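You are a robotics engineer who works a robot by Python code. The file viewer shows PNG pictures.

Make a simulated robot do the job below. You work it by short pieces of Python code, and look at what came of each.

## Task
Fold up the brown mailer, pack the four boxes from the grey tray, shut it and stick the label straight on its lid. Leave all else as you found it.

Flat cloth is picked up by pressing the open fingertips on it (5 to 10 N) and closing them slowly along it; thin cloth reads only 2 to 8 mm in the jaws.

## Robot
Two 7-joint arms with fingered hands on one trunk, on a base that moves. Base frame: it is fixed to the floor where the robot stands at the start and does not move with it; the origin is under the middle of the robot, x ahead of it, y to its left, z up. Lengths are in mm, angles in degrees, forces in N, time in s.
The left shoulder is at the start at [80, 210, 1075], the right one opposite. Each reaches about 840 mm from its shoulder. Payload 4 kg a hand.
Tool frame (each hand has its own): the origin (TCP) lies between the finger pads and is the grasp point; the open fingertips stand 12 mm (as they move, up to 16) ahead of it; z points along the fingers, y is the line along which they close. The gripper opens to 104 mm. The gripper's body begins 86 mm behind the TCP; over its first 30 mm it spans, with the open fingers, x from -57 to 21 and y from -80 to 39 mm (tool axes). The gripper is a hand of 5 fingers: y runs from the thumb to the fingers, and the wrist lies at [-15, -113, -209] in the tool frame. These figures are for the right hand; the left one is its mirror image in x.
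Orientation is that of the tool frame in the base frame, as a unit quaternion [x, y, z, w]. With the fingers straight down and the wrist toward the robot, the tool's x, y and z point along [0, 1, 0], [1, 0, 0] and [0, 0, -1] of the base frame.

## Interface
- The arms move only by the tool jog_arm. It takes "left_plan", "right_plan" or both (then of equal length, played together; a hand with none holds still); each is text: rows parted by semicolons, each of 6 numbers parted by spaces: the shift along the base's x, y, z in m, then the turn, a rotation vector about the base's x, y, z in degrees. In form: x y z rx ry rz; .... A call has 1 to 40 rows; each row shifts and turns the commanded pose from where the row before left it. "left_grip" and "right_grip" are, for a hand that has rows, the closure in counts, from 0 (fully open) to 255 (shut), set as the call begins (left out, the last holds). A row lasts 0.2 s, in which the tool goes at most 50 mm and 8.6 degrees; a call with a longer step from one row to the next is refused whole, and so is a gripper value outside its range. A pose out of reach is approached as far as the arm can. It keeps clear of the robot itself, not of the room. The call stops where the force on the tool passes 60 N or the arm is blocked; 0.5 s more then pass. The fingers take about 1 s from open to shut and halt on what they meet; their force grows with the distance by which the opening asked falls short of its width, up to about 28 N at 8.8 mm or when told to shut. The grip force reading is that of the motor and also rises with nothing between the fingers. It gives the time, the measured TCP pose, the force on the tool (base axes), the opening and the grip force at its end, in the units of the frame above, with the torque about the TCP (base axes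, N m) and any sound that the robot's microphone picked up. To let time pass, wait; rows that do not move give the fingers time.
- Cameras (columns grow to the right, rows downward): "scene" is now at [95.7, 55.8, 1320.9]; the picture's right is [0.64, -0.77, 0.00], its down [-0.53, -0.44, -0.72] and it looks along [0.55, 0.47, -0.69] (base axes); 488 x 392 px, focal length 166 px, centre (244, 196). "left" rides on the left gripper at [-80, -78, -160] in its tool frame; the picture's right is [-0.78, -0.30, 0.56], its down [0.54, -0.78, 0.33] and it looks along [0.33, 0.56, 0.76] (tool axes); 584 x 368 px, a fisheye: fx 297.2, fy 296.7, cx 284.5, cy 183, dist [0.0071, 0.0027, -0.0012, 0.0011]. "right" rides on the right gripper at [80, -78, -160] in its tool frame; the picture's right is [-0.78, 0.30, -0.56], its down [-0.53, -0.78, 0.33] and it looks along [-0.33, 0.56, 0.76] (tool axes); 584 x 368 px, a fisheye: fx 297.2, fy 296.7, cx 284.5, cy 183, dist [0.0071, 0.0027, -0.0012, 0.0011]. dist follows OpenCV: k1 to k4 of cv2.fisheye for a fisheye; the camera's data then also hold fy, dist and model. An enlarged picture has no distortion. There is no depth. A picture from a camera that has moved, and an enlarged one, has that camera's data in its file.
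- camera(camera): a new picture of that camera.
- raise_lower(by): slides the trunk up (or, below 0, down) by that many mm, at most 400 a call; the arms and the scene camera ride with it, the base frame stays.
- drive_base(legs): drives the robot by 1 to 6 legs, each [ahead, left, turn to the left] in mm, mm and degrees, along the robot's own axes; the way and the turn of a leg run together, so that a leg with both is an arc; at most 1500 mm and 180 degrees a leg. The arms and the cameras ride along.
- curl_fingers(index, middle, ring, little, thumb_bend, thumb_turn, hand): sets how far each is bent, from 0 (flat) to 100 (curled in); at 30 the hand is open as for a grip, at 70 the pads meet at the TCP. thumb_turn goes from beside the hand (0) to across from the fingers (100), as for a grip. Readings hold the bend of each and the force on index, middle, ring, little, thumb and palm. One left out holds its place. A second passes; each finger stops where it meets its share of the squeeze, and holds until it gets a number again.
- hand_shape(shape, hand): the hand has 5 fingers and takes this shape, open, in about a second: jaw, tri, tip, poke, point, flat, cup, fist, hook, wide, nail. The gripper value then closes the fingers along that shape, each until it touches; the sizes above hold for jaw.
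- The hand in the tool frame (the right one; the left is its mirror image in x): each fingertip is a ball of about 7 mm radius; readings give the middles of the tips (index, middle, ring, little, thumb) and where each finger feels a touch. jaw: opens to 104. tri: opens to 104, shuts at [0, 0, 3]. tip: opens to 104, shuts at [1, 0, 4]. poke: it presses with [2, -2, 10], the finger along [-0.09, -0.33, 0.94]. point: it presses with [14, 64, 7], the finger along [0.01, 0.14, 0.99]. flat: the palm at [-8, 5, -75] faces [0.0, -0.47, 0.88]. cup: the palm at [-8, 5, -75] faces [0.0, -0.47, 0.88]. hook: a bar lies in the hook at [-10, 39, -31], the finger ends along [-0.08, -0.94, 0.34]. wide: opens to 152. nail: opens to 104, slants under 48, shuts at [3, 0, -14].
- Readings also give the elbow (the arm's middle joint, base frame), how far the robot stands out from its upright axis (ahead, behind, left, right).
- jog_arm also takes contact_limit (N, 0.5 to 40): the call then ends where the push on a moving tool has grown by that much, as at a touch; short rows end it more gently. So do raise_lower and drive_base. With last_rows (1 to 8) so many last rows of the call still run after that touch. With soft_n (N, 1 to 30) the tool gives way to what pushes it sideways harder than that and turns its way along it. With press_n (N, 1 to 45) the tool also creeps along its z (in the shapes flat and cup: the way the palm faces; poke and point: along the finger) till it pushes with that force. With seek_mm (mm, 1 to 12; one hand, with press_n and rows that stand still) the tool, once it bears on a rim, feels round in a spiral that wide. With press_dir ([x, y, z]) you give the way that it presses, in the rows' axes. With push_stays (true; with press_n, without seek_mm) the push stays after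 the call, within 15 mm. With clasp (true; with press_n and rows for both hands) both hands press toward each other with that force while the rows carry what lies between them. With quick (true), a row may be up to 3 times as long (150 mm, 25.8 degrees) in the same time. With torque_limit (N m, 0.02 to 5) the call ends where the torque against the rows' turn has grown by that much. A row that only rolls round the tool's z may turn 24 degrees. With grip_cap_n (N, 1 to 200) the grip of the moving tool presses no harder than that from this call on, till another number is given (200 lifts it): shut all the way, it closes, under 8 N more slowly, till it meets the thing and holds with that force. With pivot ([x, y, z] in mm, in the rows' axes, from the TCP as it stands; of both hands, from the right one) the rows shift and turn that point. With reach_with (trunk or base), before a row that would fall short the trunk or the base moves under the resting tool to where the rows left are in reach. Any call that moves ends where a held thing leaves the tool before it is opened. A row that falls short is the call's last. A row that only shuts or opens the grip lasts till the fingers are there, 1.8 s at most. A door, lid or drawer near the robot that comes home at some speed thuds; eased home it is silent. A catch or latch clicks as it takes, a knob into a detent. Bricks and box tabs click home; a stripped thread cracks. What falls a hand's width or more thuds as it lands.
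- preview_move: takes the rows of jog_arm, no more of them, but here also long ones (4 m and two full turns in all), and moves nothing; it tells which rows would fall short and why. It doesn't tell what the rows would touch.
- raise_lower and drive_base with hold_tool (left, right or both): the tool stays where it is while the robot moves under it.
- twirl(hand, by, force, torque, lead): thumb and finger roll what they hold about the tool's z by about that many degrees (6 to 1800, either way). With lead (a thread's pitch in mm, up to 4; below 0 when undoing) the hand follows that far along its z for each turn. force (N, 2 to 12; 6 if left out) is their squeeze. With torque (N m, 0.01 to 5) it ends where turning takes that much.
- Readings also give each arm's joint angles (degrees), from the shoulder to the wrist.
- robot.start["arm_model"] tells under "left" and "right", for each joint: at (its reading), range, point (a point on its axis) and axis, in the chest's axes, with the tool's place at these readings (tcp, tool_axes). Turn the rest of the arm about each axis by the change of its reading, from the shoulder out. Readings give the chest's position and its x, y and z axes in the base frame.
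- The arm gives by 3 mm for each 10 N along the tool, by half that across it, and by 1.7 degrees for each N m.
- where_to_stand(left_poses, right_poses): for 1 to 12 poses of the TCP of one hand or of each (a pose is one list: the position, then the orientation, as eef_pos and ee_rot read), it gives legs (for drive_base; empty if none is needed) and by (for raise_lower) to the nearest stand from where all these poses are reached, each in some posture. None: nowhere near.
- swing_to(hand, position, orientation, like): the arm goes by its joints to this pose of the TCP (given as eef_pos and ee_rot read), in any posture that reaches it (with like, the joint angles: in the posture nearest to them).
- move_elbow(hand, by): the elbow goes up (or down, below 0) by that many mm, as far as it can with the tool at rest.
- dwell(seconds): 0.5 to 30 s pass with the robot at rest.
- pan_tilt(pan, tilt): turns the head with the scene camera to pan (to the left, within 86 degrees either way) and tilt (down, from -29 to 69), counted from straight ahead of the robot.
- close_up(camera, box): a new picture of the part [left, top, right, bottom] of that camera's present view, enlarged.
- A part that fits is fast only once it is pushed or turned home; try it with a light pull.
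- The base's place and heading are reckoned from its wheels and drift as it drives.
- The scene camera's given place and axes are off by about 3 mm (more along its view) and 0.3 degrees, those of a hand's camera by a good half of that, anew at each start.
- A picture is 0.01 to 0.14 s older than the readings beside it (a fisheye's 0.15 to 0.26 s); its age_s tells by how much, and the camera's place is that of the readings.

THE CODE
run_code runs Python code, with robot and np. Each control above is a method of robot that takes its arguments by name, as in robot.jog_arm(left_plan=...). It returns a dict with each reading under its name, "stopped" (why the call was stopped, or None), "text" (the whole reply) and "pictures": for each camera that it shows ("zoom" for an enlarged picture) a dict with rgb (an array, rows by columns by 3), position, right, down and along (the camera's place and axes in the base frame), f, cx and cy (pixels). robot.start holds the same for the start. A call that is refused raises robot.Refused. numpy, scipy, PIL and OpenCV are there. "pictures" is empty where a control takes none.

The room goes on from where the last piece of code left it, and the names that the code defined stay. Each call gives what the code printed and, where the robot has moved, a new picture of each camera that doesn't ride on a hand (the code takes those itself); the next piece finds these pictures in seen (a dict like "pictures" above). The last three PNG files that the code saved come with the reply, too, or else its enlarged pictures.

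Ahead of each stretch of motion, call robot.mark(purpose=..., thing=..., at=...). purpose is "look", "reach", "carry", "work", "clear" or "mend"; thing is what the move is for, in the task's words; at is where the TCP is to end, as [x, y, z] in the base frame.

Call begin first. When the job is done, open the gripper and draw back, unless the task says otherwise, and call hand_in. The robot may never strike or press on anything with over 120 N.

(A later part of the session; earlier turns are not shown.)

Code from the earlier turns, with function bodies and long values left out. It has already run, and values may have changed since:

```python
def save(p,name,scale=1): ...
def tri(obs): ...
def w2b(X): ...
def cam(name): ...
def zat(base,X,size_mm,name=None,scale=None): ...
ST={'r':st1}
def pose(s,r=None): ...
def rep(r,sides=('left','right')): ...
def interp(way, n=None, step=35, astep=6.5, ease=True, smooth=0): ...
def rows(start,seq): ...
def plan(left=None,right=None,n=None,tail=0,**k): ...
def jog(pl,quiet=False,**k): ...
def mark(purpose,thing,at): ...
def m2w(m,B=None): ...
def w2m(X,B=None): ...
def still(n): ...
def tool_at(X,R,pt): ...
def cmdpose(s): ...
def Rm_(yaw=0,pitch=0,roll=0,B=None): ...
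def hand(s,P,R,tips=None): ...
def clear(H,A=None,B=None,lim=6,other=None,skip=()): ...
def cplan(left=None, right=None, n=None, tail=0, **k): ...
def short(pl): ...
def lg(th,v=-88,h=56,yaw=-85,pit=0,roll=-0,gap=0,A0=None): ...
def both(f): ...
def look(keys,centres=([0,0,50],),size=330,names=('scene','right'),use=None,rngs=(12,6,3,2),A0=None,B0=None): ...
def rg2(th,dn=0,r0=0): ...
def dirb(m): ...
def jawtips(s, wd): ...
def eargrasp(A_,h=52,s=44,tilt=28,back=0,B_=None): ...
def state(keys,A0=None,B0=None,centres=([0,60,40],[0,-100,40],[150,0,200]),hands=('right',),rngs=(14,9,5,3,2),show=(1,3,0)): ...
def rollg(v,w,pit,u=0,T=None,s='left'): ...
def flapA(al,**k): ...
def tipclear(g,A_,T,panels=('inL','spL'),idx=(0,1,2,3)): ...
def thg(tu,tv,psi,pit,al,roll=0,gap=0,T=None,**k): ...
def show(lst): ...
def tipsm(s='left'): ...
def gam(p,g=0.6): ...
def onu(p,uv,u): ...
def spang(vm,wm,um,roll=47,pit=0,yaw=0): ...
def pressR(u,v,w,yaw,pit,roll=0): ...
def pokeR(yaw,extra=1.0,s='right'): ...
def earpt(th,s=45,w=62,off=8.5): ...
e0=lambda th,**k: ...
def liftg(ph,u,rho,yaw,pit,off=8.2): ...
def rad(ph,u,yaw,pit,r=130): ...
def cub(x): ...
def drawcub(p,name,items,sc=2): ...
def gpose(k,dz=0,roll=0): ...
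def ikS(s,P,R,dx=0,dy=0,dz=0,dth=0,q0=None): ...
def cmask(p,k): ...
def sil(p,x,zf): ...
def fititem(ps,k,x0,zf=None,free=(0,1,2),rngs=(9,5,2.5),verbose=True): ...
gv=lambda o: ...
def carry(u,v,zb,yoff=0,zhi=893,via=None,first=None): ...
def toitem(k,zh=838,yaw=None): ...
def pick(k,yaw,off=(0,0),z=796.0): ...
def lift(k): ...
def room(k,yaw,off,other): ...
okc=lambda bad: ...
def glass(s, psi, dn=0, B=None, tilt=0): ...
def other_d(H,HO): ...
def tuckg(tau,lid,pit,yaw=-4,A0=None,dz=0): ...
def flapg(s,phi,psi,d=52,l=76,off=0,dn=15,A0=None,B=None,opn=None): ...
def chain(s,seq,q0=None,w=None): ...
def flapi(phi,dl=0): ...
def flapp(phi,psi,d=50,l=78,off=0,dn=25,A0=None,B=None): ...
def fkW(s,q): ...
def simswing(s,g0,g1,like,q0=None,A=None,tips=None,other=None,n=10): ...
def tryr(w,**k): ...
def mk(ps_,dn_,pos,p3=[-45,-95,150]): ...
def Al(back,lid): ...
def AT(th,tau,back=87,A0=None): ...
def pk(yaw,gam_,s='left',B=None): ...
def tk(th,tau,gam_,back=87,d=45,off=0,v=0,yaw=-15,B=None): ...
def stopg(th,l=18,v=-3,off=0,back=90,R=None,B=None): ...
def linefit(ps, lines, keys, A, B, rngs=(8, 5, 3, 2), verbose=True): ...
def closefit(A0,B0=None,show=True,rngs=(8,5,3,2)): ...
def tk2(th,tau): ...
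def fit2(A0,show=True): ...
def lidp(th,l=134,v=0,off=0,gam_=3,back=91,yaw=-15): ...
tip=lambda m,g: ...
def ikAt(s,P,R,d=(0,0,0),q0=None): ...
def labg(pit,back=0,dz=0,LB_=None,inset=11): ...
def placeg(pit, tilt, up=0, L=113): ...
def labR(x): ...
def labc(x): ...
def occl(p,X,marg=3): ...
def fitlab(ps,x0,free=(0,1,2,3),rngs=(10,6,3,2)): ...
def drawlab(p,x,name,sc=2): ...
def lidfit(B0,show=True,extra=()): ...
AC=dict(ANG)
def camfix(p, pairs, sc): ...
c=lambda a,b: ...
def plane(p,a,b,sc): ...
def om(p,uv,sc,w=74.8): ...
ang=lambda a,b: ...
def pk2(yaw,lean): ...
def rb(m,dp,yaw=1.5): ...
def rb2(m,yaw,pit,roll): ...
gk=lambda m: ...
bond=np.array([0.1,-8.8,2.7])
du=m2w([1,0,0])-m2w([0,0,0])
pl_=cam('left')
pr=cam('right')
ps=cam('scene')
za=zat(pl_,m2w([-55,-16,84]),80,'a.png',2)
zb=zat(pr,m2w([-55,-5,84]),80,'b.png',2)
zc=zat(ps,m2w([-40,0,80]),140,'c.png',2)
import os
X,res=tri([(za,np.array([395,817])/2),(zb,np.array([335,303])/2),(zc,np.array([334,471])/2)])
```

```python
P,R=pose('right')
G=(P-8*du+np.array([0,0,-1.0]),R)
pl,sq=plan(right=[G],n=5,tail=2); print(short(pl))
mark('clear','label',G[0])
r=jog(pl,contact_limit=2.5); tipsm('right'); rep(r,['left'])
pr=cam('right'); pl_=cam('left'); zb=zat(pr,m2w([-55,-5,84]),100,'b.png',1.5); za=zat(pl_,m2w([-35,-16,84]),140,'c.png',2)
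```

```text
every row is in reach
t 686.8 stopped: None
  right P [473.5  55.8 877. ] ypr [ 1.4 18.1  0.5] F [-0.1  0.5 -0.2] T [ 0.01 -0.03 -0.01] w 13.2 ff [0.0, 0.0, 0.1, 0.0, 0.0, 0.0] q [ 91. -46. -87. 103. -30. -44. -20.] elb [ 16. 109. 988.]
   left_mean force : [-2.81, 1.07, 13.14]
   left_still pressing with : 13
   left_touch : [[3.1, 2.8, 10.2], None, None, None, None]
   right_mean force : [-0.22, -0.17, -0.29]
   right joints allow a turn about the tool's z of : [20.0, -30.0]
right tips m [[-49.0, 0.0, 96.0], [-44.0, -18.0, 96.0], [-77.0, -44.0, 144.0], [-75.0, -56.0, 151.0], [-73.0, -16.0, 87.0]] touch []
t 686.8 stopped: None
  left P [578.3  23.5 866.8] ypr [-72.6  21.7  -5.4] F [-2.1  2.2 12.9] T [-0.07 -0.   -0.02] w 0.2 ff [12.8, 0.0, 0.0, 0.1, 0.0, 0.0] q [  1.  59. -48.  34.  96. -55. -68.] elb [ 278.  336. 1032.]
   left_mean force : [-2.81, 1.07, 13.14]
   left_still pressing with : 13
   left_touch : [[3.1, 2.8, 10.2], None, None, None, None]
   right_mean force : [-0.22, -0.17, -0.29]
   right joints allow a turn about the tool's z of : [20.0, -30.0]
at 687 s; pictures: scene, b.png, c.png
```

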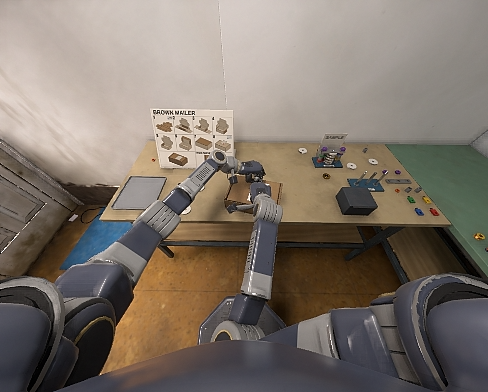

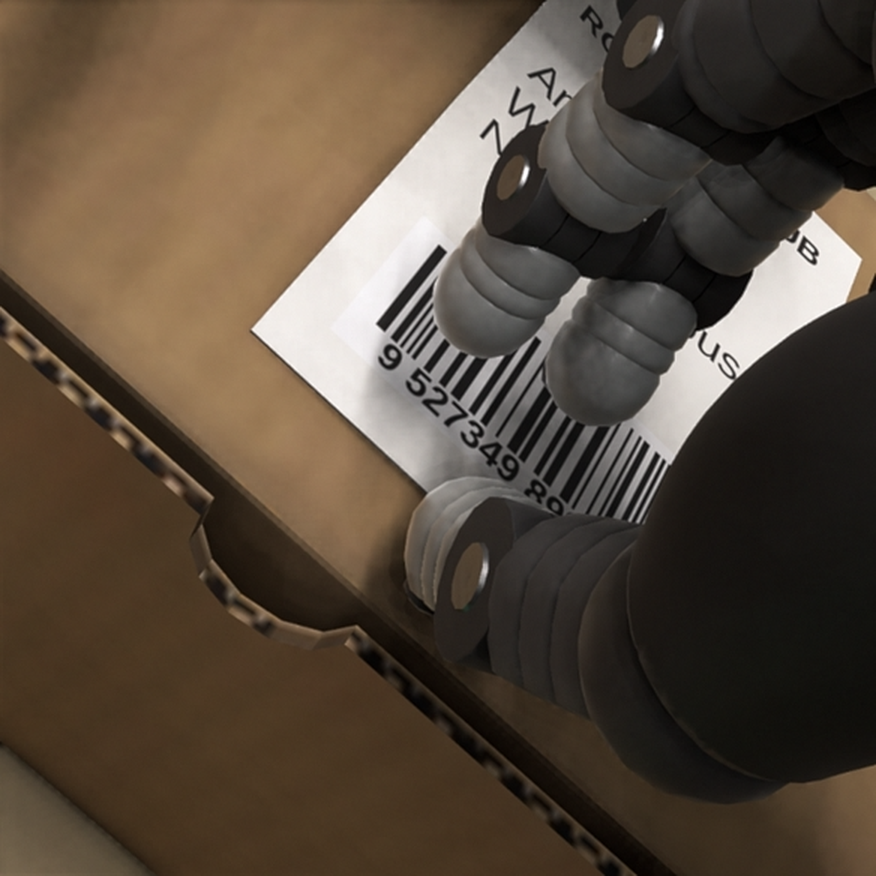

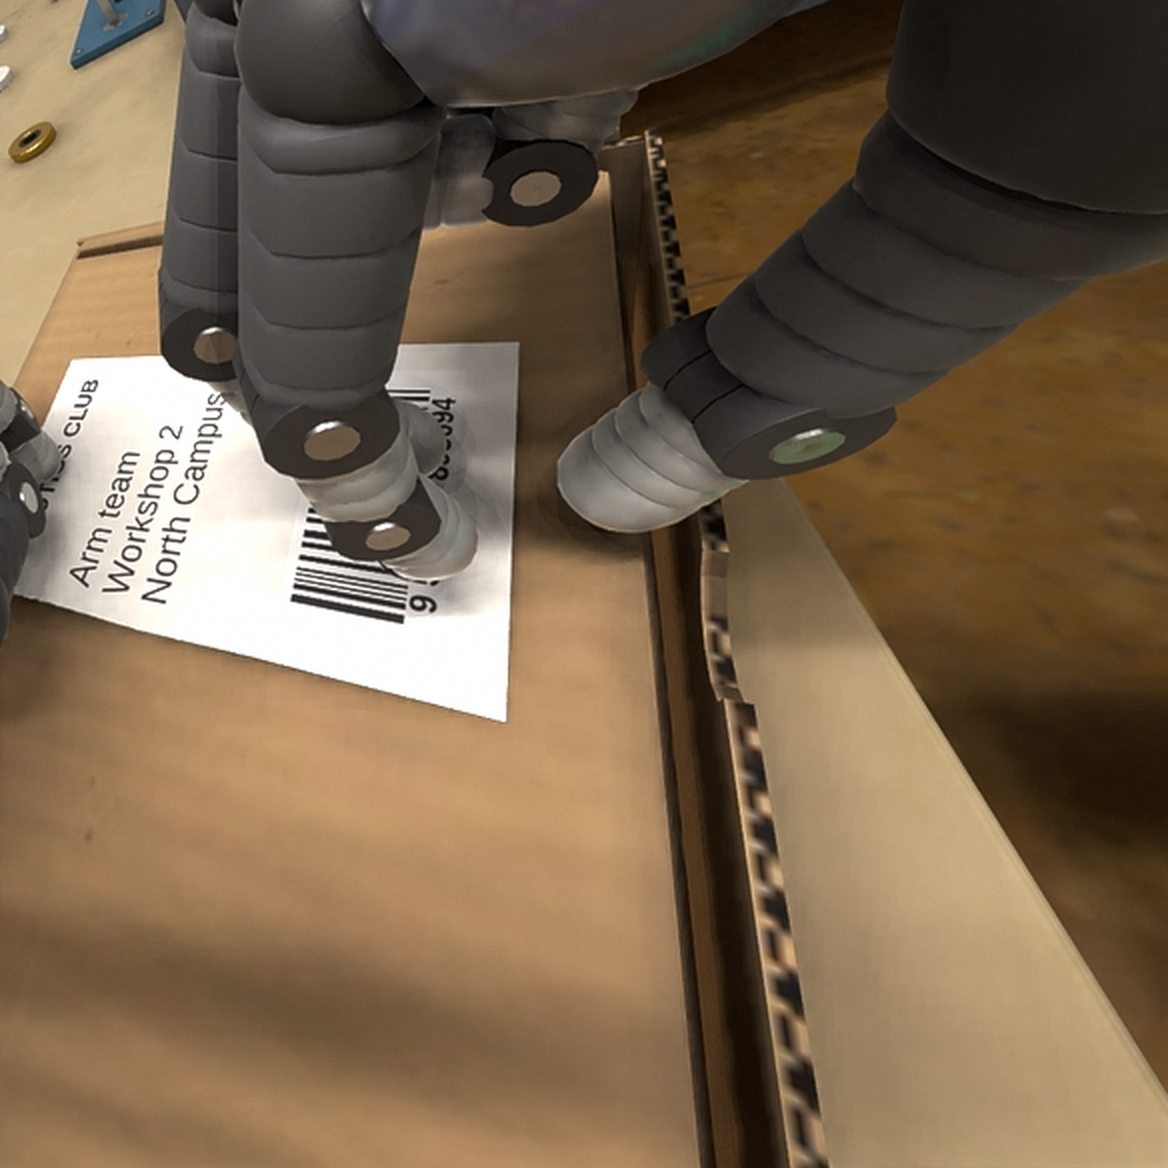

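```python
c1=om(za,(506,722),2,73.0); c2=om(za,(519,342),2,73.0); c3=om(za,(72,359),2,75.3); print(np.round([c1,c2,c3],1))
e1=om(za,(624,300),2,72.2); e2=om(za,(700,1150),2,72.2); print('lid front edge',np.round([e1,e2],1))
print('near edge dir',np.degrees(np.arctan2(*(c1-c2)[[0,1]])),'lid edge dir',np.degrees(np.arctan2(*(e2-e1)[[0,1]])),'right edge dir',np.degrees(np.arctan2(*(c3-c2)[[1,0]])))
HL=hand('left',*pose('left'))
rt=lambda m,yaw,pit: (m2w(m),Rm_(yaw,pit,0))
for yaw,pit in ((16,1),(8,1),(0,1)):
  for m in ([-29,-18,85],[-29,2,85],[-29,-38,85]):
    G=rt(m,yaw,pit); H=hand('right',*G)
    print(yaw,pit,m,'other',round(other_d(H,HL)),np.round([w2m(G[0]+G[1]@np.array(t)) for t in np.array(ST['r']['right_fingertips'])[[0,1,4]]]).tolist(),short(plan(right=[G])[0]))
```

```text
[[-56.1  17.4  73. ]
 [-57.4 -57.   73. ]
 [ 55.3 -60.3  75.3]]
lid front edge [[-74.1 -66.7  72.2]
 [-73.4  56.1  72.2]]
near edge dir 1.0364999326825761 lid edge dir 0.3219997331787975 right edge dir -1.6473658570867138
16 1 [-29, -18, 85] other 2 [[-18.0, -5.0, 81.0], [-13.0, -24.0, 82.0], [-43.0, -22.0, 81.0]] right hand would fall short: row 4, 5 (row 4: joint 1 at its end (1 is at the shoulder); short by 6.0 mm and 3.0 degrees; another posture of the arm r
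16 1 [-29, 2, 85] other -12 [[-18.0, 15.0, 81.0], [-13.0, -4.0, 82.0], [-43.0, -2.0, 81.0]] right hand would fall short: row 4, 5 (row 4: joint 1 at its end (1 is at the shoulder); short by 6.0 mm and 3.0 degrees; another posture of the arm r
16 1 [-29, -38, 85] other 17 [[-18.0, -25.0, 81.0], [-13.0, -44.0, 82.0], [-43.0, -42.0, 81.0]] right hand would fall short: row 4, 5 (row 4: joint 1 at its end (1 is at the shoulder); short by 9.0 mm and 4.0 degrees; another posture of the arm r
8 1 [-29, -18, 85] other 1 [[-16.0, -7.0, 81.0], [-14.0, -26.0, 82.0], [-44.0, -20.0, 81.0]] right hand would fall short: row 4, 5 (row 4: joint 1 at its end (1 is at the shoulder); short by 5.0 mm and 2.0 degrees; another posture of the arm r
8 1 [-29, 2, 85] other -11 [[-16.0, 13.0, 81.0], [-14.0, -6.0, 82.0], [-44.0, -0.0, 81.0]] right hand would fall short: row 4, 5 (row 4: joint 1 at its end (1 is at the shoulder); short by 3.0 mm and 2.0 degrees; another posture of the arm r
8 1 [-29, -38, 85] other 8 [[-16.0, -27.0, 81.0], [-14.0, -46.0, 82.0], [-44.0, -40.0, 81.0]] right hand would fall short: row 4, 5 (row 4: joint 1 at its end (1 is at the shoulder); short by 6.0 mm and 3.0 degrees; another posture of the arm r
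0 1 [-29, -18, 85] other -8 [[-15.0, -9.0, 81.0], [-15.0, -28.0, 82.0], [-44.0, -18.0, 81.0]] right hand would fall short: row 5, 6 (row 5: joint 1, 2 at its end (1 is at the shoulder); short by 4.0 mm and 2.0 degrees; another posture of the ar
0 1 [-29, 2, 85] other -9 [[-15.0, 11.0, 81.0], [-15.0, -8.0, 82.0], [-44.0, 2.0, 81.0]] right hand would fall short: row 6 (row 6: joint 1, 2 at its end (1 is at the shoulder); short by 4.0 mm and 2.0 degrees; another posture of the arm r
0 1 [-29, -38, 85] other -4 [[-15.0, -29.0, 81.0], [-15.0, -48.0, 82.0], [-44.0, -38.0, 81.0]] right hand would fall short: row 5, 6 (row 5: joint 1 at its end (1 is at the shoulder); short by 5.0 mm and 2.0 degrees; another posture of the arm r
at 687 s; pictures: scene
```

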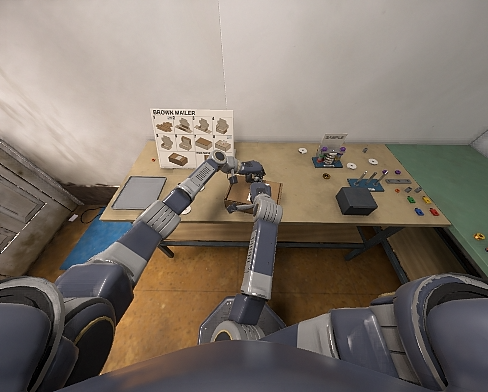

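```python
am=robot.start['arm_model']['right']
try: print([j['range'] for j in am['joints']])
except Exception as e: print(am)
T0=np.array(ST['r']['right_fingertips'])
for yaw in (16,35,55):
  for pit in (4,10,18):
    out=[]
    for m in ([-35,0,86],[-35,-40,86],[35,0,88],[35,-40,88]):
        G=rt(m,yaw,pit); s=short(plan(right=[G])[0]); H=hand('right',*G)
        out.append(('ok' if 'every' in s else s[27:110])+' d%d'%other_d(H,HL))
    print(yaw,pit,out)
Pk=pose('left')
for m in ([47,-45,76],[47,10,76],[14,-45,75],[-14,-45,75],[-43,-45,74],[-43,10,74],[20,70,75]):
    print(m,short(cplan(left=[gk(m)])[0]))
```

```text
{'at': [-67.29, 66.51, 22.17, 95.06, -56.68, -115.32, 7.64], 'range': [[-107.0, 107.0], [-66.0, 124.0], [-147.0, 147.0], [2.0, 147.0], [-164.0, 164.0], [-115.0, 115.0], [-172.0, 172.0]], 'point': [[77.9, -212.4, 69.8], [78.0, -212.2, -0.2], [109.9, -136.0, -35.9], [174.7, 37.9, -136.1], [210.5, 32.0, -45.0], [303.5, 56.0, 135.0], [345.8, 56.2, 79.2]], 'axis': [[0.0018, 0.0021, -1.0], [0.9225, -0.3861, 0.0009], [0.3548, 0.8468, -0.3962], [0.7968, -0.4956, -0.3457], [0.4559, 0.1175, 0.8823], [0.1063, -0.9913, 0.0772], [0.6039, 0.0027, -0.7971]], 'slides': [False, False, False, False, False, False, False], 'tcp': [417.5, 71.7, -73.9], 'tool_axes': [[-0.0003, 1.0, 0.0032], [1.0, 0.0002, 0.0026], [0.0026, 0.0032, -1.0]]}
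16 4 [': row 4 (row 4: joint 1 at its end (1 is at the shoulder); short by 4.0 mm and 2.0  d-4', ': row 4 (row 4: joint 1 at its end (1 is at the shoulder); short by 7.0 mm and 3.0  d24', ': row 3, 4, 5 (row 3: joint 1 at its end (1 is at the shoulder); short by 21.0 mm a d-22', ': row 3, 4, 5 (row 3: joint 1 at its end (1 is at the shoulder); short by 23.0 mm a d-12']
16 10 ['ok d-1', 'ok d27', ': row 3, 4, 5 (row 3: joint 1 at its end (1 is at the shoulder); short by 14.0 mm a d-25', ': row 3, 4, 5 (row 3: joint 1 at its end (1 is at the shoulder); short by 16.0 mm a d-13']
16 18 ['ok d2', 'ok d30', ': row 4, 5 (row 4: joint 1 at its end (1 is at the shoulder); short by 23.0 mm and  d-20', ': row 3, 4, 5 (row 3: joint 1 at its end (1 is at the shoulder); short by 5.0 mm an d-15']
35 4 [': row 5 (row 5: joint 1 at its end (1 is at the shoulder); short by 5.0 mm and 5.0  d-9', ': row 4, 5, 6 (row 4: joint 1 at its end (1 is at the shoulder); short by 6.0 mm an d21', ': row 3, 4, 5, 6 (row 3: joint 1 at its end (1 is at the shoulder); short by 15.0 m d-23', ': row 3, 4, 5, 6 (row 3: joint 1 at its end (1 is at the shoulder); short by 16.0 m d-17']
35 10 [': row 4, 5 (row 4: joint 1 at its end (1 is at the shoulder); short by 4.0 mm and 2 d-6', ': row 4, 5 (row 4: joint 1 at its end (1 is at the shoulder); short by 8.0 mm and 4 d24', ': row 3, 4, 5 (row 3: joint 1 at its end (1 is at the shoulder); short by 23.0 mm a d-24', ': row 3, 4, 5 (row 3: joint 1 at its end (1 is at the shoulder); short by 26.0 mm a d-14']
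35 18 ['ok d0', ': row 5 (row 5: joint 1 at its end (1 is at the shoulder); short by 5.0 mm and 2.0  d29', ': row 3, 4, 5 (row 3: joint 1 at its end (1 is at the shoulder); short by 17.0 mm a d-18', ': row 3, 4, 5 (row 3: joint 1 at its end (1 is at the shoulder); short by 20.0 mm a d-11']
55 4 [': row 5, 6, 7, 8 (row 5: joint 1 at its end (1 is at the shoulder); short by 3.0 mm d-10', ': row 5, 6, 7, 8 (row 5: joint 1 at its end (1 is at the shoulder); short by 6.0 mm d15', ': row 4, 5, 6, 7, 8, 9 (row 4: joint 1 at its end (1 is at the shoulder); short by  d-24', ': row 4, 5, 6, 7, 8, 9 (row 4: joint 1 at its end (1 is at the shoulder); short by  d-14']
55 10 [': row 6, 7, 8 (row 6: joint 1 at its end (1 is at the shoulder); short by 4.0 mm an d-7', ': row 5, 6, 7, 8 (row 5: joint 1 at its end (1 is at the shoulder); short by 4.0 mm d19', ': row 4, 5, 6, 7, 8, 9 (row 4: joint 1 at its end (1 is at the shoulder); short by  d-22', ': row 4, 5, 6, 7, 8, 9 (row 4: joint 1 at its end (1 is at the shoulder); short by  d-15']
55 18 [': row 6, 7, 8 (row 6: joint 1 at its end (1 is at the shoulder); short by 4.0 mm an d-3', ': row 6, 7, 8 (row 6: joint 1 at its end (1 is at the shoulder); short by 6.0 mm an d24', ': row 4, 5, 6, 7, 8, 9 (row 4: joint 1 at its end (1 is at the shoulder); short by  d-16', ': row 4, 5, 6, 7, 8, 9 (row 4: joint 1 at its end (1 is at the shoulder); short by  d-11']
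[47, -45, 76] every row is in reach
[47, 10, 76] every row is in reach
[14, -45, 75] every row is in reach
[-14, -45, 75] every row is in reach
[-43, -45, 74] every row is in reach
[-43, 10, 74] every row is in reach
[20, 70, 75] every row is in reach
at 687 s; pictures: scene
```

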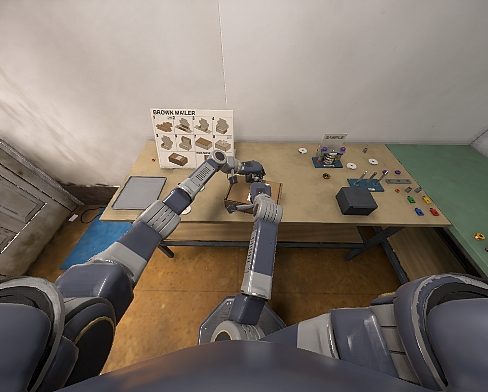

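```python
TH=T0[4]
rth=lambda m,yaw=16,pit=18: tool_at(m2w(m),Rm_(yaw,pit,0),TH)
G0=rth([-62,-20,89]); G1=rth([-44,-24,86.5])
pl,sq=plan(right=[G0,G1],n=4); print(short(pl), [round(other_d(hand('right',*g),HL)) for g in sq['right']], other_d(hand('right',*rth([-44,-24,79])),HL))
mark('work','label',rth([-44,-24,81])[0])
r=jog(pl,contact_limit=4,quiet=True)
print(r['stopped'])
r=jog({'right_plan':still(8)},press_n=15,press_dir=[0,0,-1],push_stays=True); tipsm('right'); rep(r,['left'])
pl_=cam('left'); za=zat(pl_,m2w([-15,-16,80]),160,'c.png',2)
```

```text
every row is in reach [28, 23, 17, 14] 13.857490948760011
None
t 690.5 stopped: None
  right P [499.1  42.  870.3] ypr [ 1.2 18.1 -0. ] F [-1.8 -0.7 16.5] T [ 0.03  0.21 -0.03] w 12.8 ff [0.1, 0.0, 0.1, 0.0, 16.7, 0.1] q [ 99. -45. -91.  98. -27. -44. -22.] elb [ 42. 107. 987.]
   left_mean force : [0.22, 1.42, 11.68]
   left_still pressing with : 13
   left_touch : [[2.7, 2.8, 9.6], None, None, None, None]
   right_mean force : [-2.56, -1.92, 12.04]
   right_still pressing with : 15
   right_touch : [None, None, None, None, [3.1, -15.5, 11.7]]
   right joints allow a turn about the tool's z of : [20.0, -20.0]
right tips m [[-21.0, -7.0, 89.0], [-16.0, -25.0, 89.0], [-49.0, -50.0, 138.0], [-47.0, -63.0, 145.0], [-42.0, -23.0, 82.0]] touch [None, None, None, None, [-44.0, -20.0, 72.0]]
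t 690.5 stopped: None
  left P [579.8  24.  864.9] ypr [-72.5  21.9  -5.2] F [ 1.2  1.1 12. ] T [-0.06 -0.07  0.  ] w 0.2 ff [12.5, 0.0, 0.0, 0.0, 0.0, 0.0] q [  1.  60. -48.  32.  96. -55. -69.] elb [ 281.  335. 1031.]
   left_mean force : [0.22, 1.42, 11.68]
   left_still pressing with : 13
   left_touch : [[2.7, 2.8, 9.6], None, None, None, None]
   right_mean force : [-2.56, -1.92, 12.04]
   right_still pressing with : 15
   right_touch : [None, None, None, None, [3.1, -15.5, 11.7]]
   right joints allow a turn about the tool's z of : [20.0, -20.0]
at 691 s; pictures: scene, c.png
```

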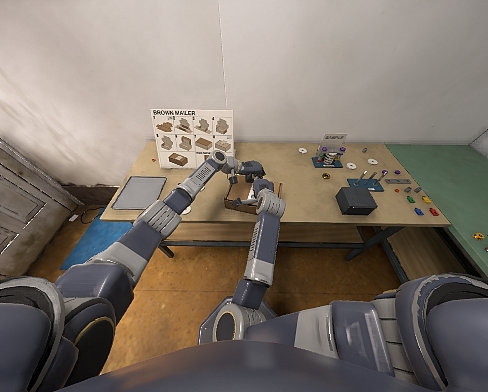

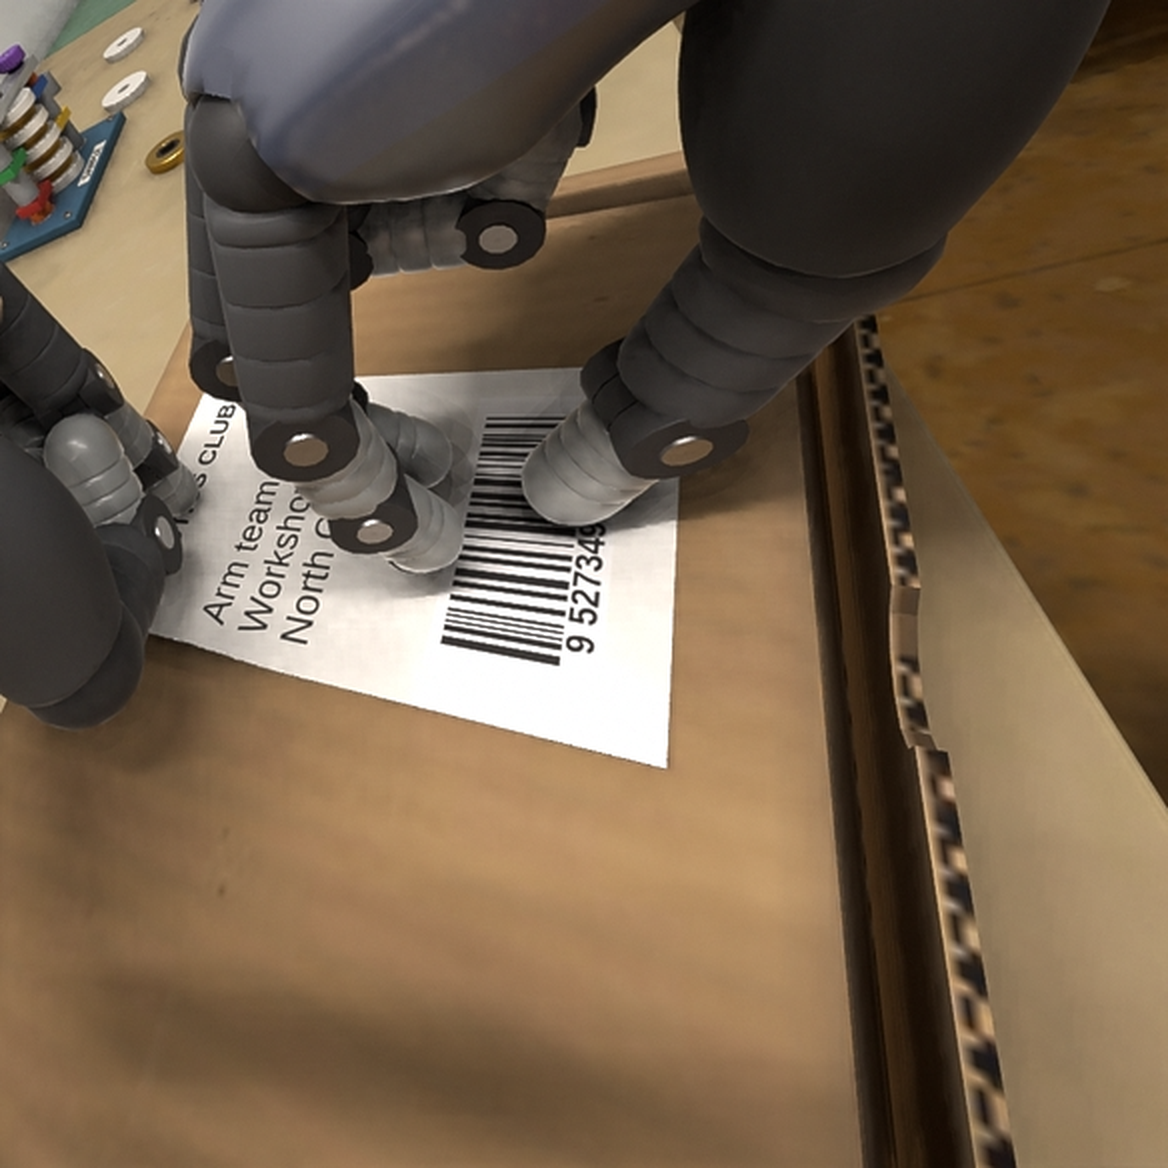

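```python
dv=m2w([0,1,0])-m2w([0,0,0])
def labm(z,pts,sc=2): return np.round([om(z,p,sc,w) for p,w in pts],1)
print(labm(za,[((667,768),73),((810,470),72.2),((860,1150),72.2)]))
Pc,Rc=cmdpose('right'); print(np.round(Pc,1),np.round(pose('right')[0],1))
d=w2b(-2.0*dv)-w2b([0,0,0])
rw=lambda d,n: '; '.join(['%.5f %.5f %.5f 0 0 0'%tuple(np.array(d)/1000)]*n)
pl={'right_plan':still(3)+'; '+rw(d,5)+'; '+still(1)}; print(short(pl))
mark('work','label',pose('right')[0]-10*dv)
r=jog(pl,press_n=5,press_dir=[0,0,-1],push_stays=True); tipsm('right'); rep(r,['left'])
pl_=cam('left'); za=zat(pl_,m2w([-15,-16,80]),160,'c.png',2)
```

```text
[[-55.8  17.8  73. ]
 [-73.8 -33.   72.2]
 [-72.8  51.1  72.2]]
[499.9  42.4 862.3] [499.1  42.  870.3]
every row is in reach
t 692.8 stopped: None
  right P [497.3  31.8 871.5] ypr [ 1.4 17.7 -0. ] F [-0.3  2.6  4.2] T [ 0.04  0.09 -0.02] w 15.6 ff [0.1, 0.0, 0.0, 0.0, 4.1, 0.0] q [ 99. -44. -91. 100. -25. -46. -24.] elb [ 41. 106. 981.]
   left_still pressing with : 13
   left_touch : [[1.5, 3.0, 8.7], None, None, None, None]
   right_still pressing with : 5
   right_touch : [None, None, None, None, [2.3, -20.4, 11.5]]
   right joints allow a turn about the tool's z of : [30.0, -10.0]
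right tips m [[-20.0, -17.0, 90.0], [-15.0, -35.0, 90.0], [-48.0, -61.0, 139.0], [-46.0, -73.0, 146.0], [-47.0, -35.0, 81.0]] touch [None, None, None, None, [-48.0, -32.0, 72.0]]
t 692.8 stopped: None
  left P [580.2  23.5 865.3] ypr [-72.6  22.   -5.3] F [ 1.   0.1 13.5] T [-0.08 -0.05 -0.03] w 0.2 ff [12.8, 0.0, 0.1, 0.1, 0.0, 0.0] q [  1.  59. -48.  33.  96. -55. -69.] elb [ 280.  334. 1034.]
   left_still pressing with : 13
   left_touch : [[1.5, 3.0, 8.7], None, None, None, None]
   right_still pressing with : 5
   right_touch : [None, None, None, None, [2.3, -20.4, 11.5]]
   right joints allow a turn about the tool's z of : [30.0, -10.0]
at 693 s; pictures: scene, c.png
```

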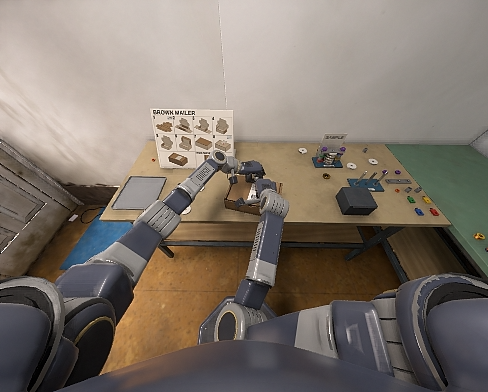

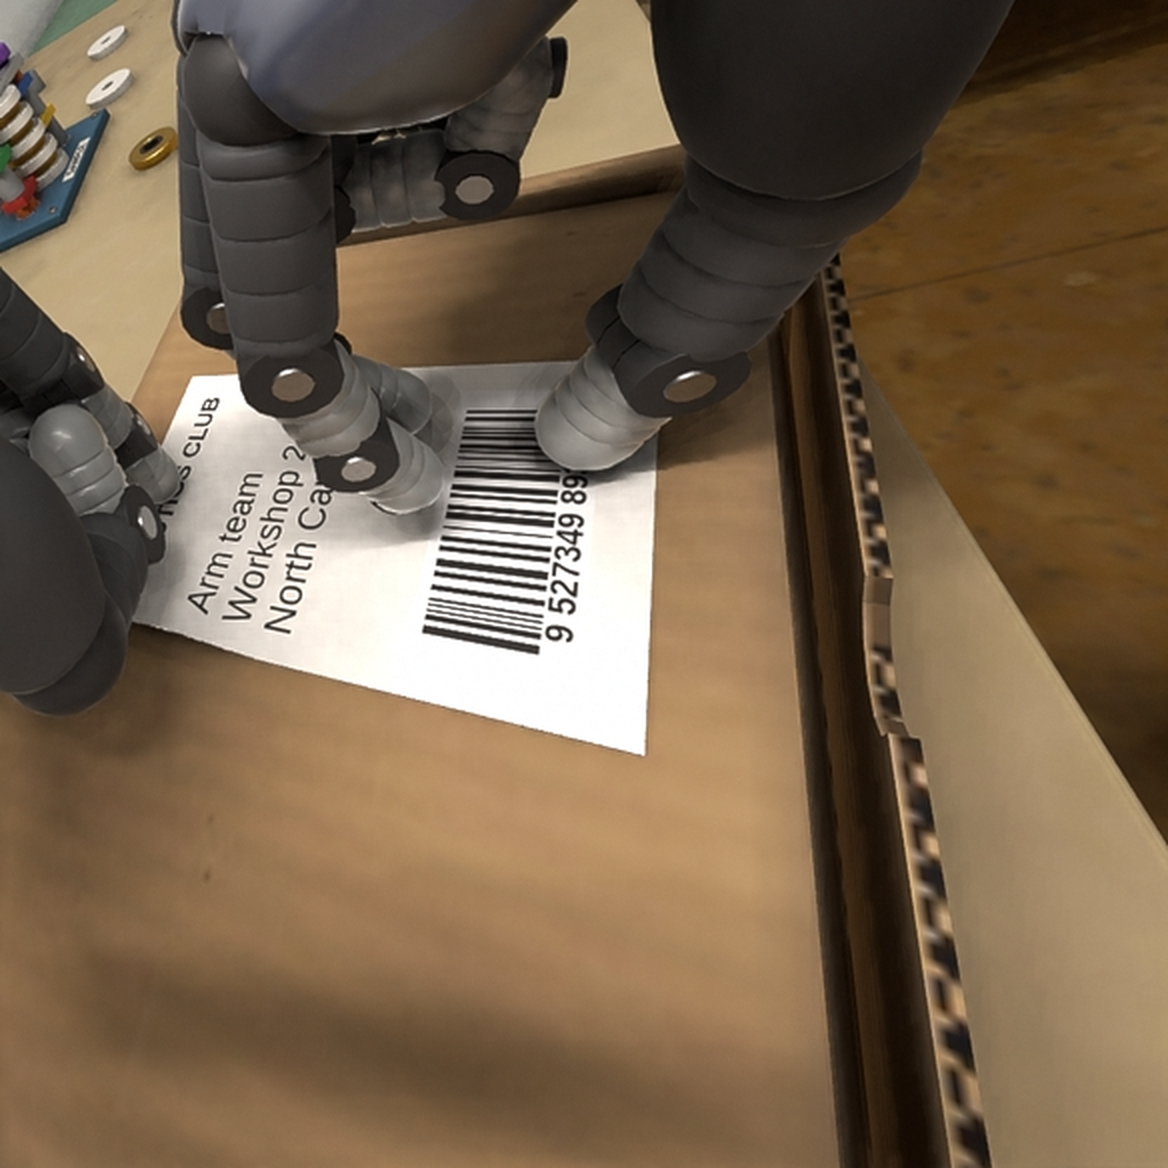

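```python
print(labm(za,[((645,755),73),((190,377),75.3),((790,470),72.2),((835,1150),72.2)]))
T1=np.array(ST['r']['right_fingertips']); print(T1)
path=[[47,-48,76],[47,10,76],[15,10,75],[15,-48,75],[-15,-48,74],[-15,10,74],[-45,10,73],[-45,-20,73]]
for m,yaw,pit,roll in (([-50,-92,80],16,18,0),([-58,-95,80],16,25,0),([-58,-95,80],16,25,10),([-58,-95,80],16,25,-10),([-58,-95,80],0,25,0),([-58,-95,80],30,25,0)):
    G=tool_at(m2w(m),Rm_(yaw,pit,roll),T1[4]); H=hand('right',*G)
    print(m,yaw,pit,roll,[round(other_d(hand('left',*gk(p)),H)) for p in path],clear(H,AC,lim=4),short(cplan(right=[G])[0]))
```

```text
[[-53.7  16.6  73. ]
 [ 59.9 -61.5  75.3]
 [-72.4 -33.3  72.2]
 [-70.7  51.9  72.2]]
[[  9.   14.3   4. ]
 [ -9.7  13.8   3.5]
 [-25.4  -7.5 -54.6]
 [-37.5  -7.1 -61.8]
 [ -1.  -17.6   3.3]]
[-50, -92, 80] 16 18 0 [44, 86, 67, 24, 2, 58, 61, 33] lid:thumb_tip 2; every row is in reach
[-58, -95, 80] 16 25 0 [55, 97, 76, 38, 12, 64, 62, 33] lid:thumb_tip 2; every row is in reach
[-58, -95, 80] 16 25 10 [58, 99, 80, 38, 15, 69, 67, 37] lid:thumb_tip 2; every row is in reach
[-58, -95, 80] 16 25 -10 [51, 94, 73, 34, 10, 59, 56, 27] lid:thumb_tip 2; every row is in reach
[-58, -95, 80] 0 25 0 [59, 91, 69, 30, 6, 54, 46, 17] lid:thumb_tip 2; every row is in reach
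[-58, -95, 80] 30 25 0 [53, 96, 74, 33, 12, 59, 55, 25] lid:thumb_tip 2; every row is in reach
at 693 s; pictures: scene
```

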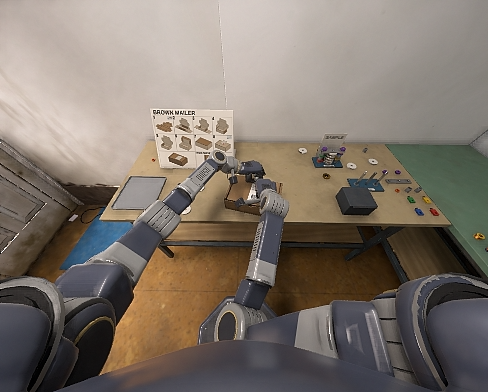

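```python
Pc,Rc=cmdpose('right'); th=w2m(Pc+Rc@T1[4]); print(np.round(th,1))
w0=th[2]
Ga=tool_at(m2w([-45,-52,w0]),Rm_(16,19,0),T1[4]); Gb=tool_at(m2w([-54,-94,w0]),Rm_(16,25,10),T1[4])
s1=interp([(Pc,Rc),Ga],n=4); s2=interp([Ga,Gb],n=6)
pl={'right_plan':still(2)+'; '+rows((Pc,Rc),s1+s2)}; print(short(pl))
mark('work','label',Gb[0])
r=jog(pl,press_n=9,press_dir=[0,0,-1],push_stays=True); tipsm('right'); rep(r,['left'])
pl_=cam('left'); save(pl_,'c.png',2)
```

```text
[-46.5 -34.6  79.9]
every row is in reach
t 695.6 stopped: None
  right P [474.9 -23.3 870.7] ypr [ 1.9 25.1 10.7] F [2.6 4.7 9.4] T [ 0.08  0.06 -0.04] w 13.9 ff [0.1, 0.1, 0.1, 0.1, 9.8, 0.1] q [ 91. -28. -78. 108.   7. -46. -27.] elb [ 12.  36. 933.]
   left_still pressing with : 13
   left_touch : [[1.0, 2.9, 9.7], None, None, None, None]
   right_still pressing with : 9
   right_touch : [None, None, None, None, [-4.7, -13.0, 11.0]]
   right joints allow a turn about the tool's z of : [40.0, -20.0]
right tips m [[-28.0, -76.0, 93.0], [-23.0, -94.0, 90.0], [-59.0, -129.0, 129.0], [-58.0, -143.0, 134.0], [-50.0, -90.0, 82.0]] touch [None, None, None, None, [-46.0, -92.0, 73.0]]
t 695.6 stopped: None
  left P [579.4  23.9 865.6] ypr [-72.4  22.   -5.4] F [ 1.  -0.2 13.3] T [-0.08 -0.05  0.05] w 0.2 ff [13.6, 0.0, 0.0, 0.0, 0.0, 0.0] q [  1.  60. -48.  33.  96. -55. -69.] elb [ 283.  332. 1035.]
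   left_still pressing with : 13
   left_touch : [[1.0, 2.9, 9.7], None, None, None, None]
   right_still pressing with : 9
   right_touch : [None, None, None, None, [-4.7, -13.0, 11.0]]
   right joints allow a turn about the tool's z of : [40.0, -20.0]
at 696 s; pictures: scene, c.png
```

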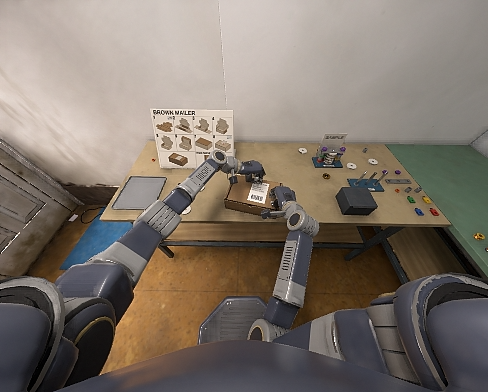

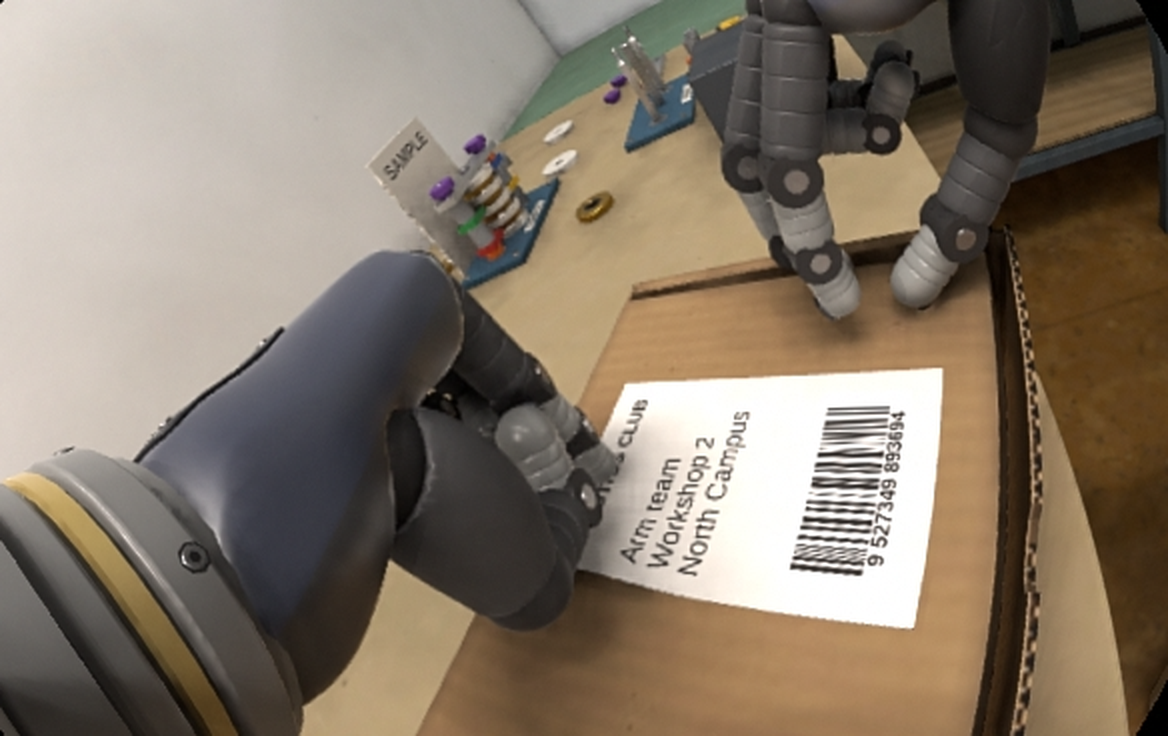

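```python
mark('work','mailer',pose('right')[0])
r=jog({'right_plan':still(4)},press_n=16,press_dir=[0,0,-1],push_stays=True,quiet=True)
def wipe(pts,step=9):
    out=[]
    for a,b in zip(pts[:-1],pts[1:]):
        d=np.array(b,float)-np.array(a,float); n=int(np.ceil(np.linalg.norm(d)/step))
        D=d[0]*du+d[1]*dv+np.array([0,0,d[0]*0.02]); out.append(rw((w2b(D)-w2b([0,0,0]))/n,n))
    return '; '.join(out)
pts=[(52,-22),(46,-48),(44,-20),(45,9),(15,9),(15,-46)]
pl={'left_plan':still(1)+'; '+wipe(pts)}; print(short(pl))
mark('work','label',pose('left')[0]+(15-52)*du+(-46+22)*dv)
r=jog(pl,press_n=9,press_dir=[0,0,-1],push_stays=True); tipsm('left'); rep(r,['right'])
ps=cam('scene'); zat(ps,m2w([0,-10,75]),300,'a.png',2)
```

```text
every row is in reach
t 702.0 stopped: None
  left P [538.1  13.  865. ] ypr [-72.4  21.6  -5.5] F [-0.4  2.7  6.4] T [-0.02 -0.05  0.02] w 0.2 ff [7.2, 0.0, 0.0, 0.0, 0.0, 0.0] q [  6.  52. -50.  50.  87. -53. -57.] elb [ 253.  357. 1004.]
   left_still pressing with : 9
   left_touch : [[2.1, 1.9, 8.8], None, None, None, None]
   right_still pressing with : 16
   right_touch : [None, None, None, None, [-6.4, -14.9, 10.8]]
   left joints allow a turn about the tool's z of : [40.0, -160.0]
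left tips m [[11.0, -39.0, 80.0], [12.0, -13.0, 125.0], [24.0, 1.0, 129.0], [31.0, 11.0, 133.0], [1.0, -24.0, 120.0]] touch [[16.0, -41.0, 75.0], None, None, None, None]
t 702.0 stopped: None
  right P [474.3 -23.1 871.3] ypr [ 1.9 25.4 10.7] F [ 1.2  4.6 17.2] T [ 0.01  0.09 -0.05] w 15.1 ff [0.0, 0.1, 0.1, 0.0, 17.4, 0.0] q [ 91. -27. -78. 108.   8. -46. -27.] elb [ 13.  37. 931.]
   left_still pressing with : 9
   left_touch : [[2.1, 1.9, 8.8], None, None, None, None]
   right_still pressing with : 16
   right_touch : [None, None, None, None, [-6.4, -14.9, 10.8]]
   left joints allow a turn about the tool's z of : [40.0, -160.0]
at 702 s; pictures: scene, a.png
```

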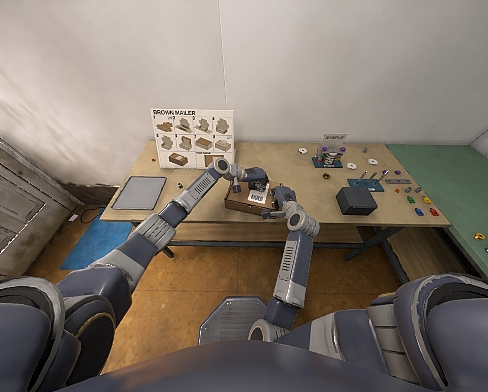

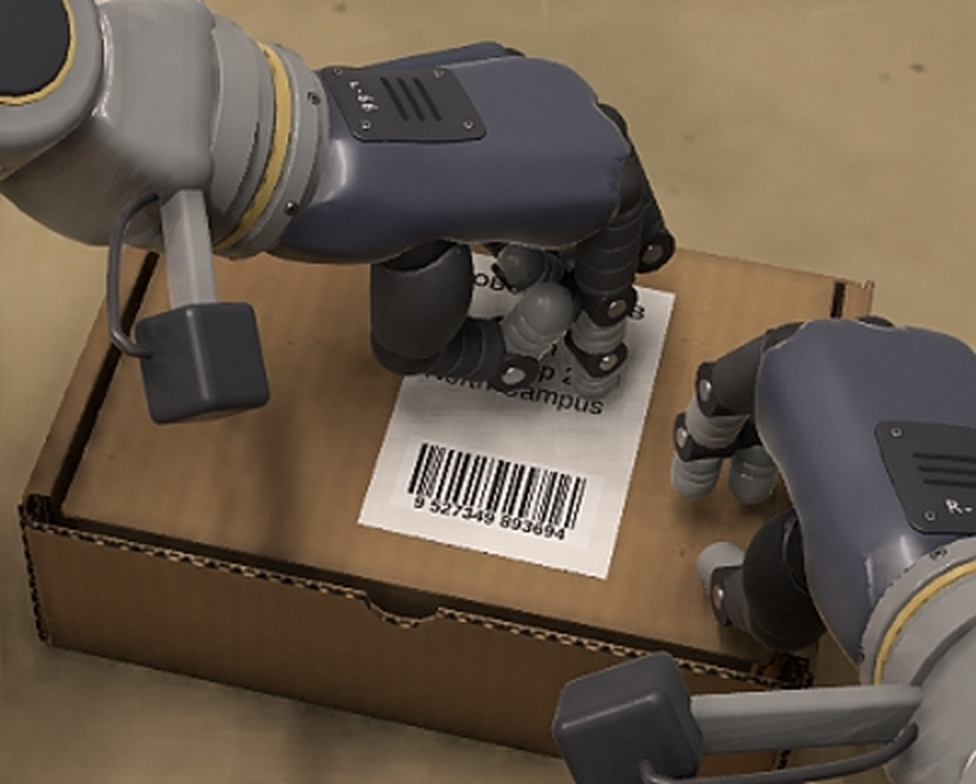

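```python
HR=hand('right',*pose('right')); PL,RL=pose('left')
pts=[(16,-43),(-12,-41),(-12,9),(-43,9),(-43,-18)]
print([round(other_d(hand('left',PL+(p[0]-16)*du+(p[1]+43)*dv,RL),HR)) for p in pts])
pl={'left_plan':wipe(pts)}; print(short(pl))
```

```text
[35, 21, 70, 70, 44]
every row is in reach
at 702 s; pictures: scene
```

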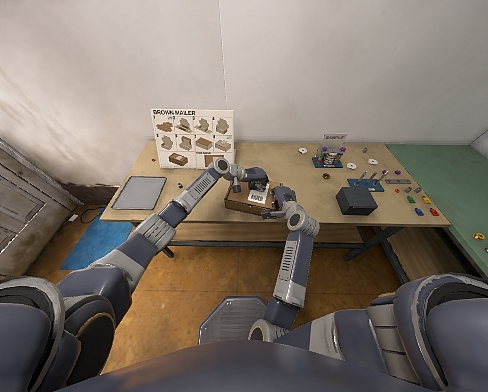

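```python
pts=[(16,-43),(-12,-45),(-12,11),(-43,11),(-43,-20)]
pl={'left_plan':wipe(pts)}
mark('work','label',PL+(-43-16)*du+(-20+43)*dv)
r=jog(pl,press_n=10,press_dir=[0,0,-1],push_stays=True); tipsm('left'); rep(r,['right'])
ps=cam('scene'); zat(ps,m2w([0,-10,75]),300,'a.png',2); pr=cam('right'); save(pr,'b.png',2)
```

```text
t 706.3 stopped: None
  left P [486.5  51.9 863. ] ypr [-72.4  21.6  -5.5] F [ 0.7  3.6 11.4] T [ 0.05 -0.03  0.01] w 0.2 ff [10.7, 0.1, 0.1, 0.1, 0.0, 0.1] q [ 17.  42. -52.  68.  78. -58. -52.] elb [206. 387. 966.]
   left_still pressing with : 10
   left_touch : [[1.6, -3.3, 7.4], None, None, None, None]
   right_still pressing with : 16
   right_touch : [None, None, None, None, [-6.1, -14.9, 10.8]]
   left joints allow a turn about the tool's z of : [80.0, -210.0]
left tips m [[-52.0, -13.0, 78.0], [-48.0, 11.0, 123.0], [-36.0, 25.0, 127.0], [-29.0, 36.0, 131.0], [-59.0, 1.0, 118.0]] touch [[-47.0, -12.0, 73.0], None, None, None, None]
t 706.3 stopped: None
  right P [474.6 -23.2 871.3] ypr [ 1.9 25.  10.6] F [-0.1  2.6 14.7] T [ 0.03  0.09 -0.04] w 15.4 ff [0.0, 0.0, 0.0, 0.1, 15.0, 0.0] q [ 91. -27. -78. 108.   7. -47. -27.] elb [ 13.  37. 932.]
   left_still pressing with : 10
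   left_touch : [[1.6, -3.3, 7.4], None, None, None, None]
   right_still pressing with : 16
   right_touch : [None, None, None, None, [-6.1, -14.9, 10.8]]
   left joints allow a turn about the tool's z of : [80.0, -210.0]
at 706 s; pictures: scene, a.png, b.png
```

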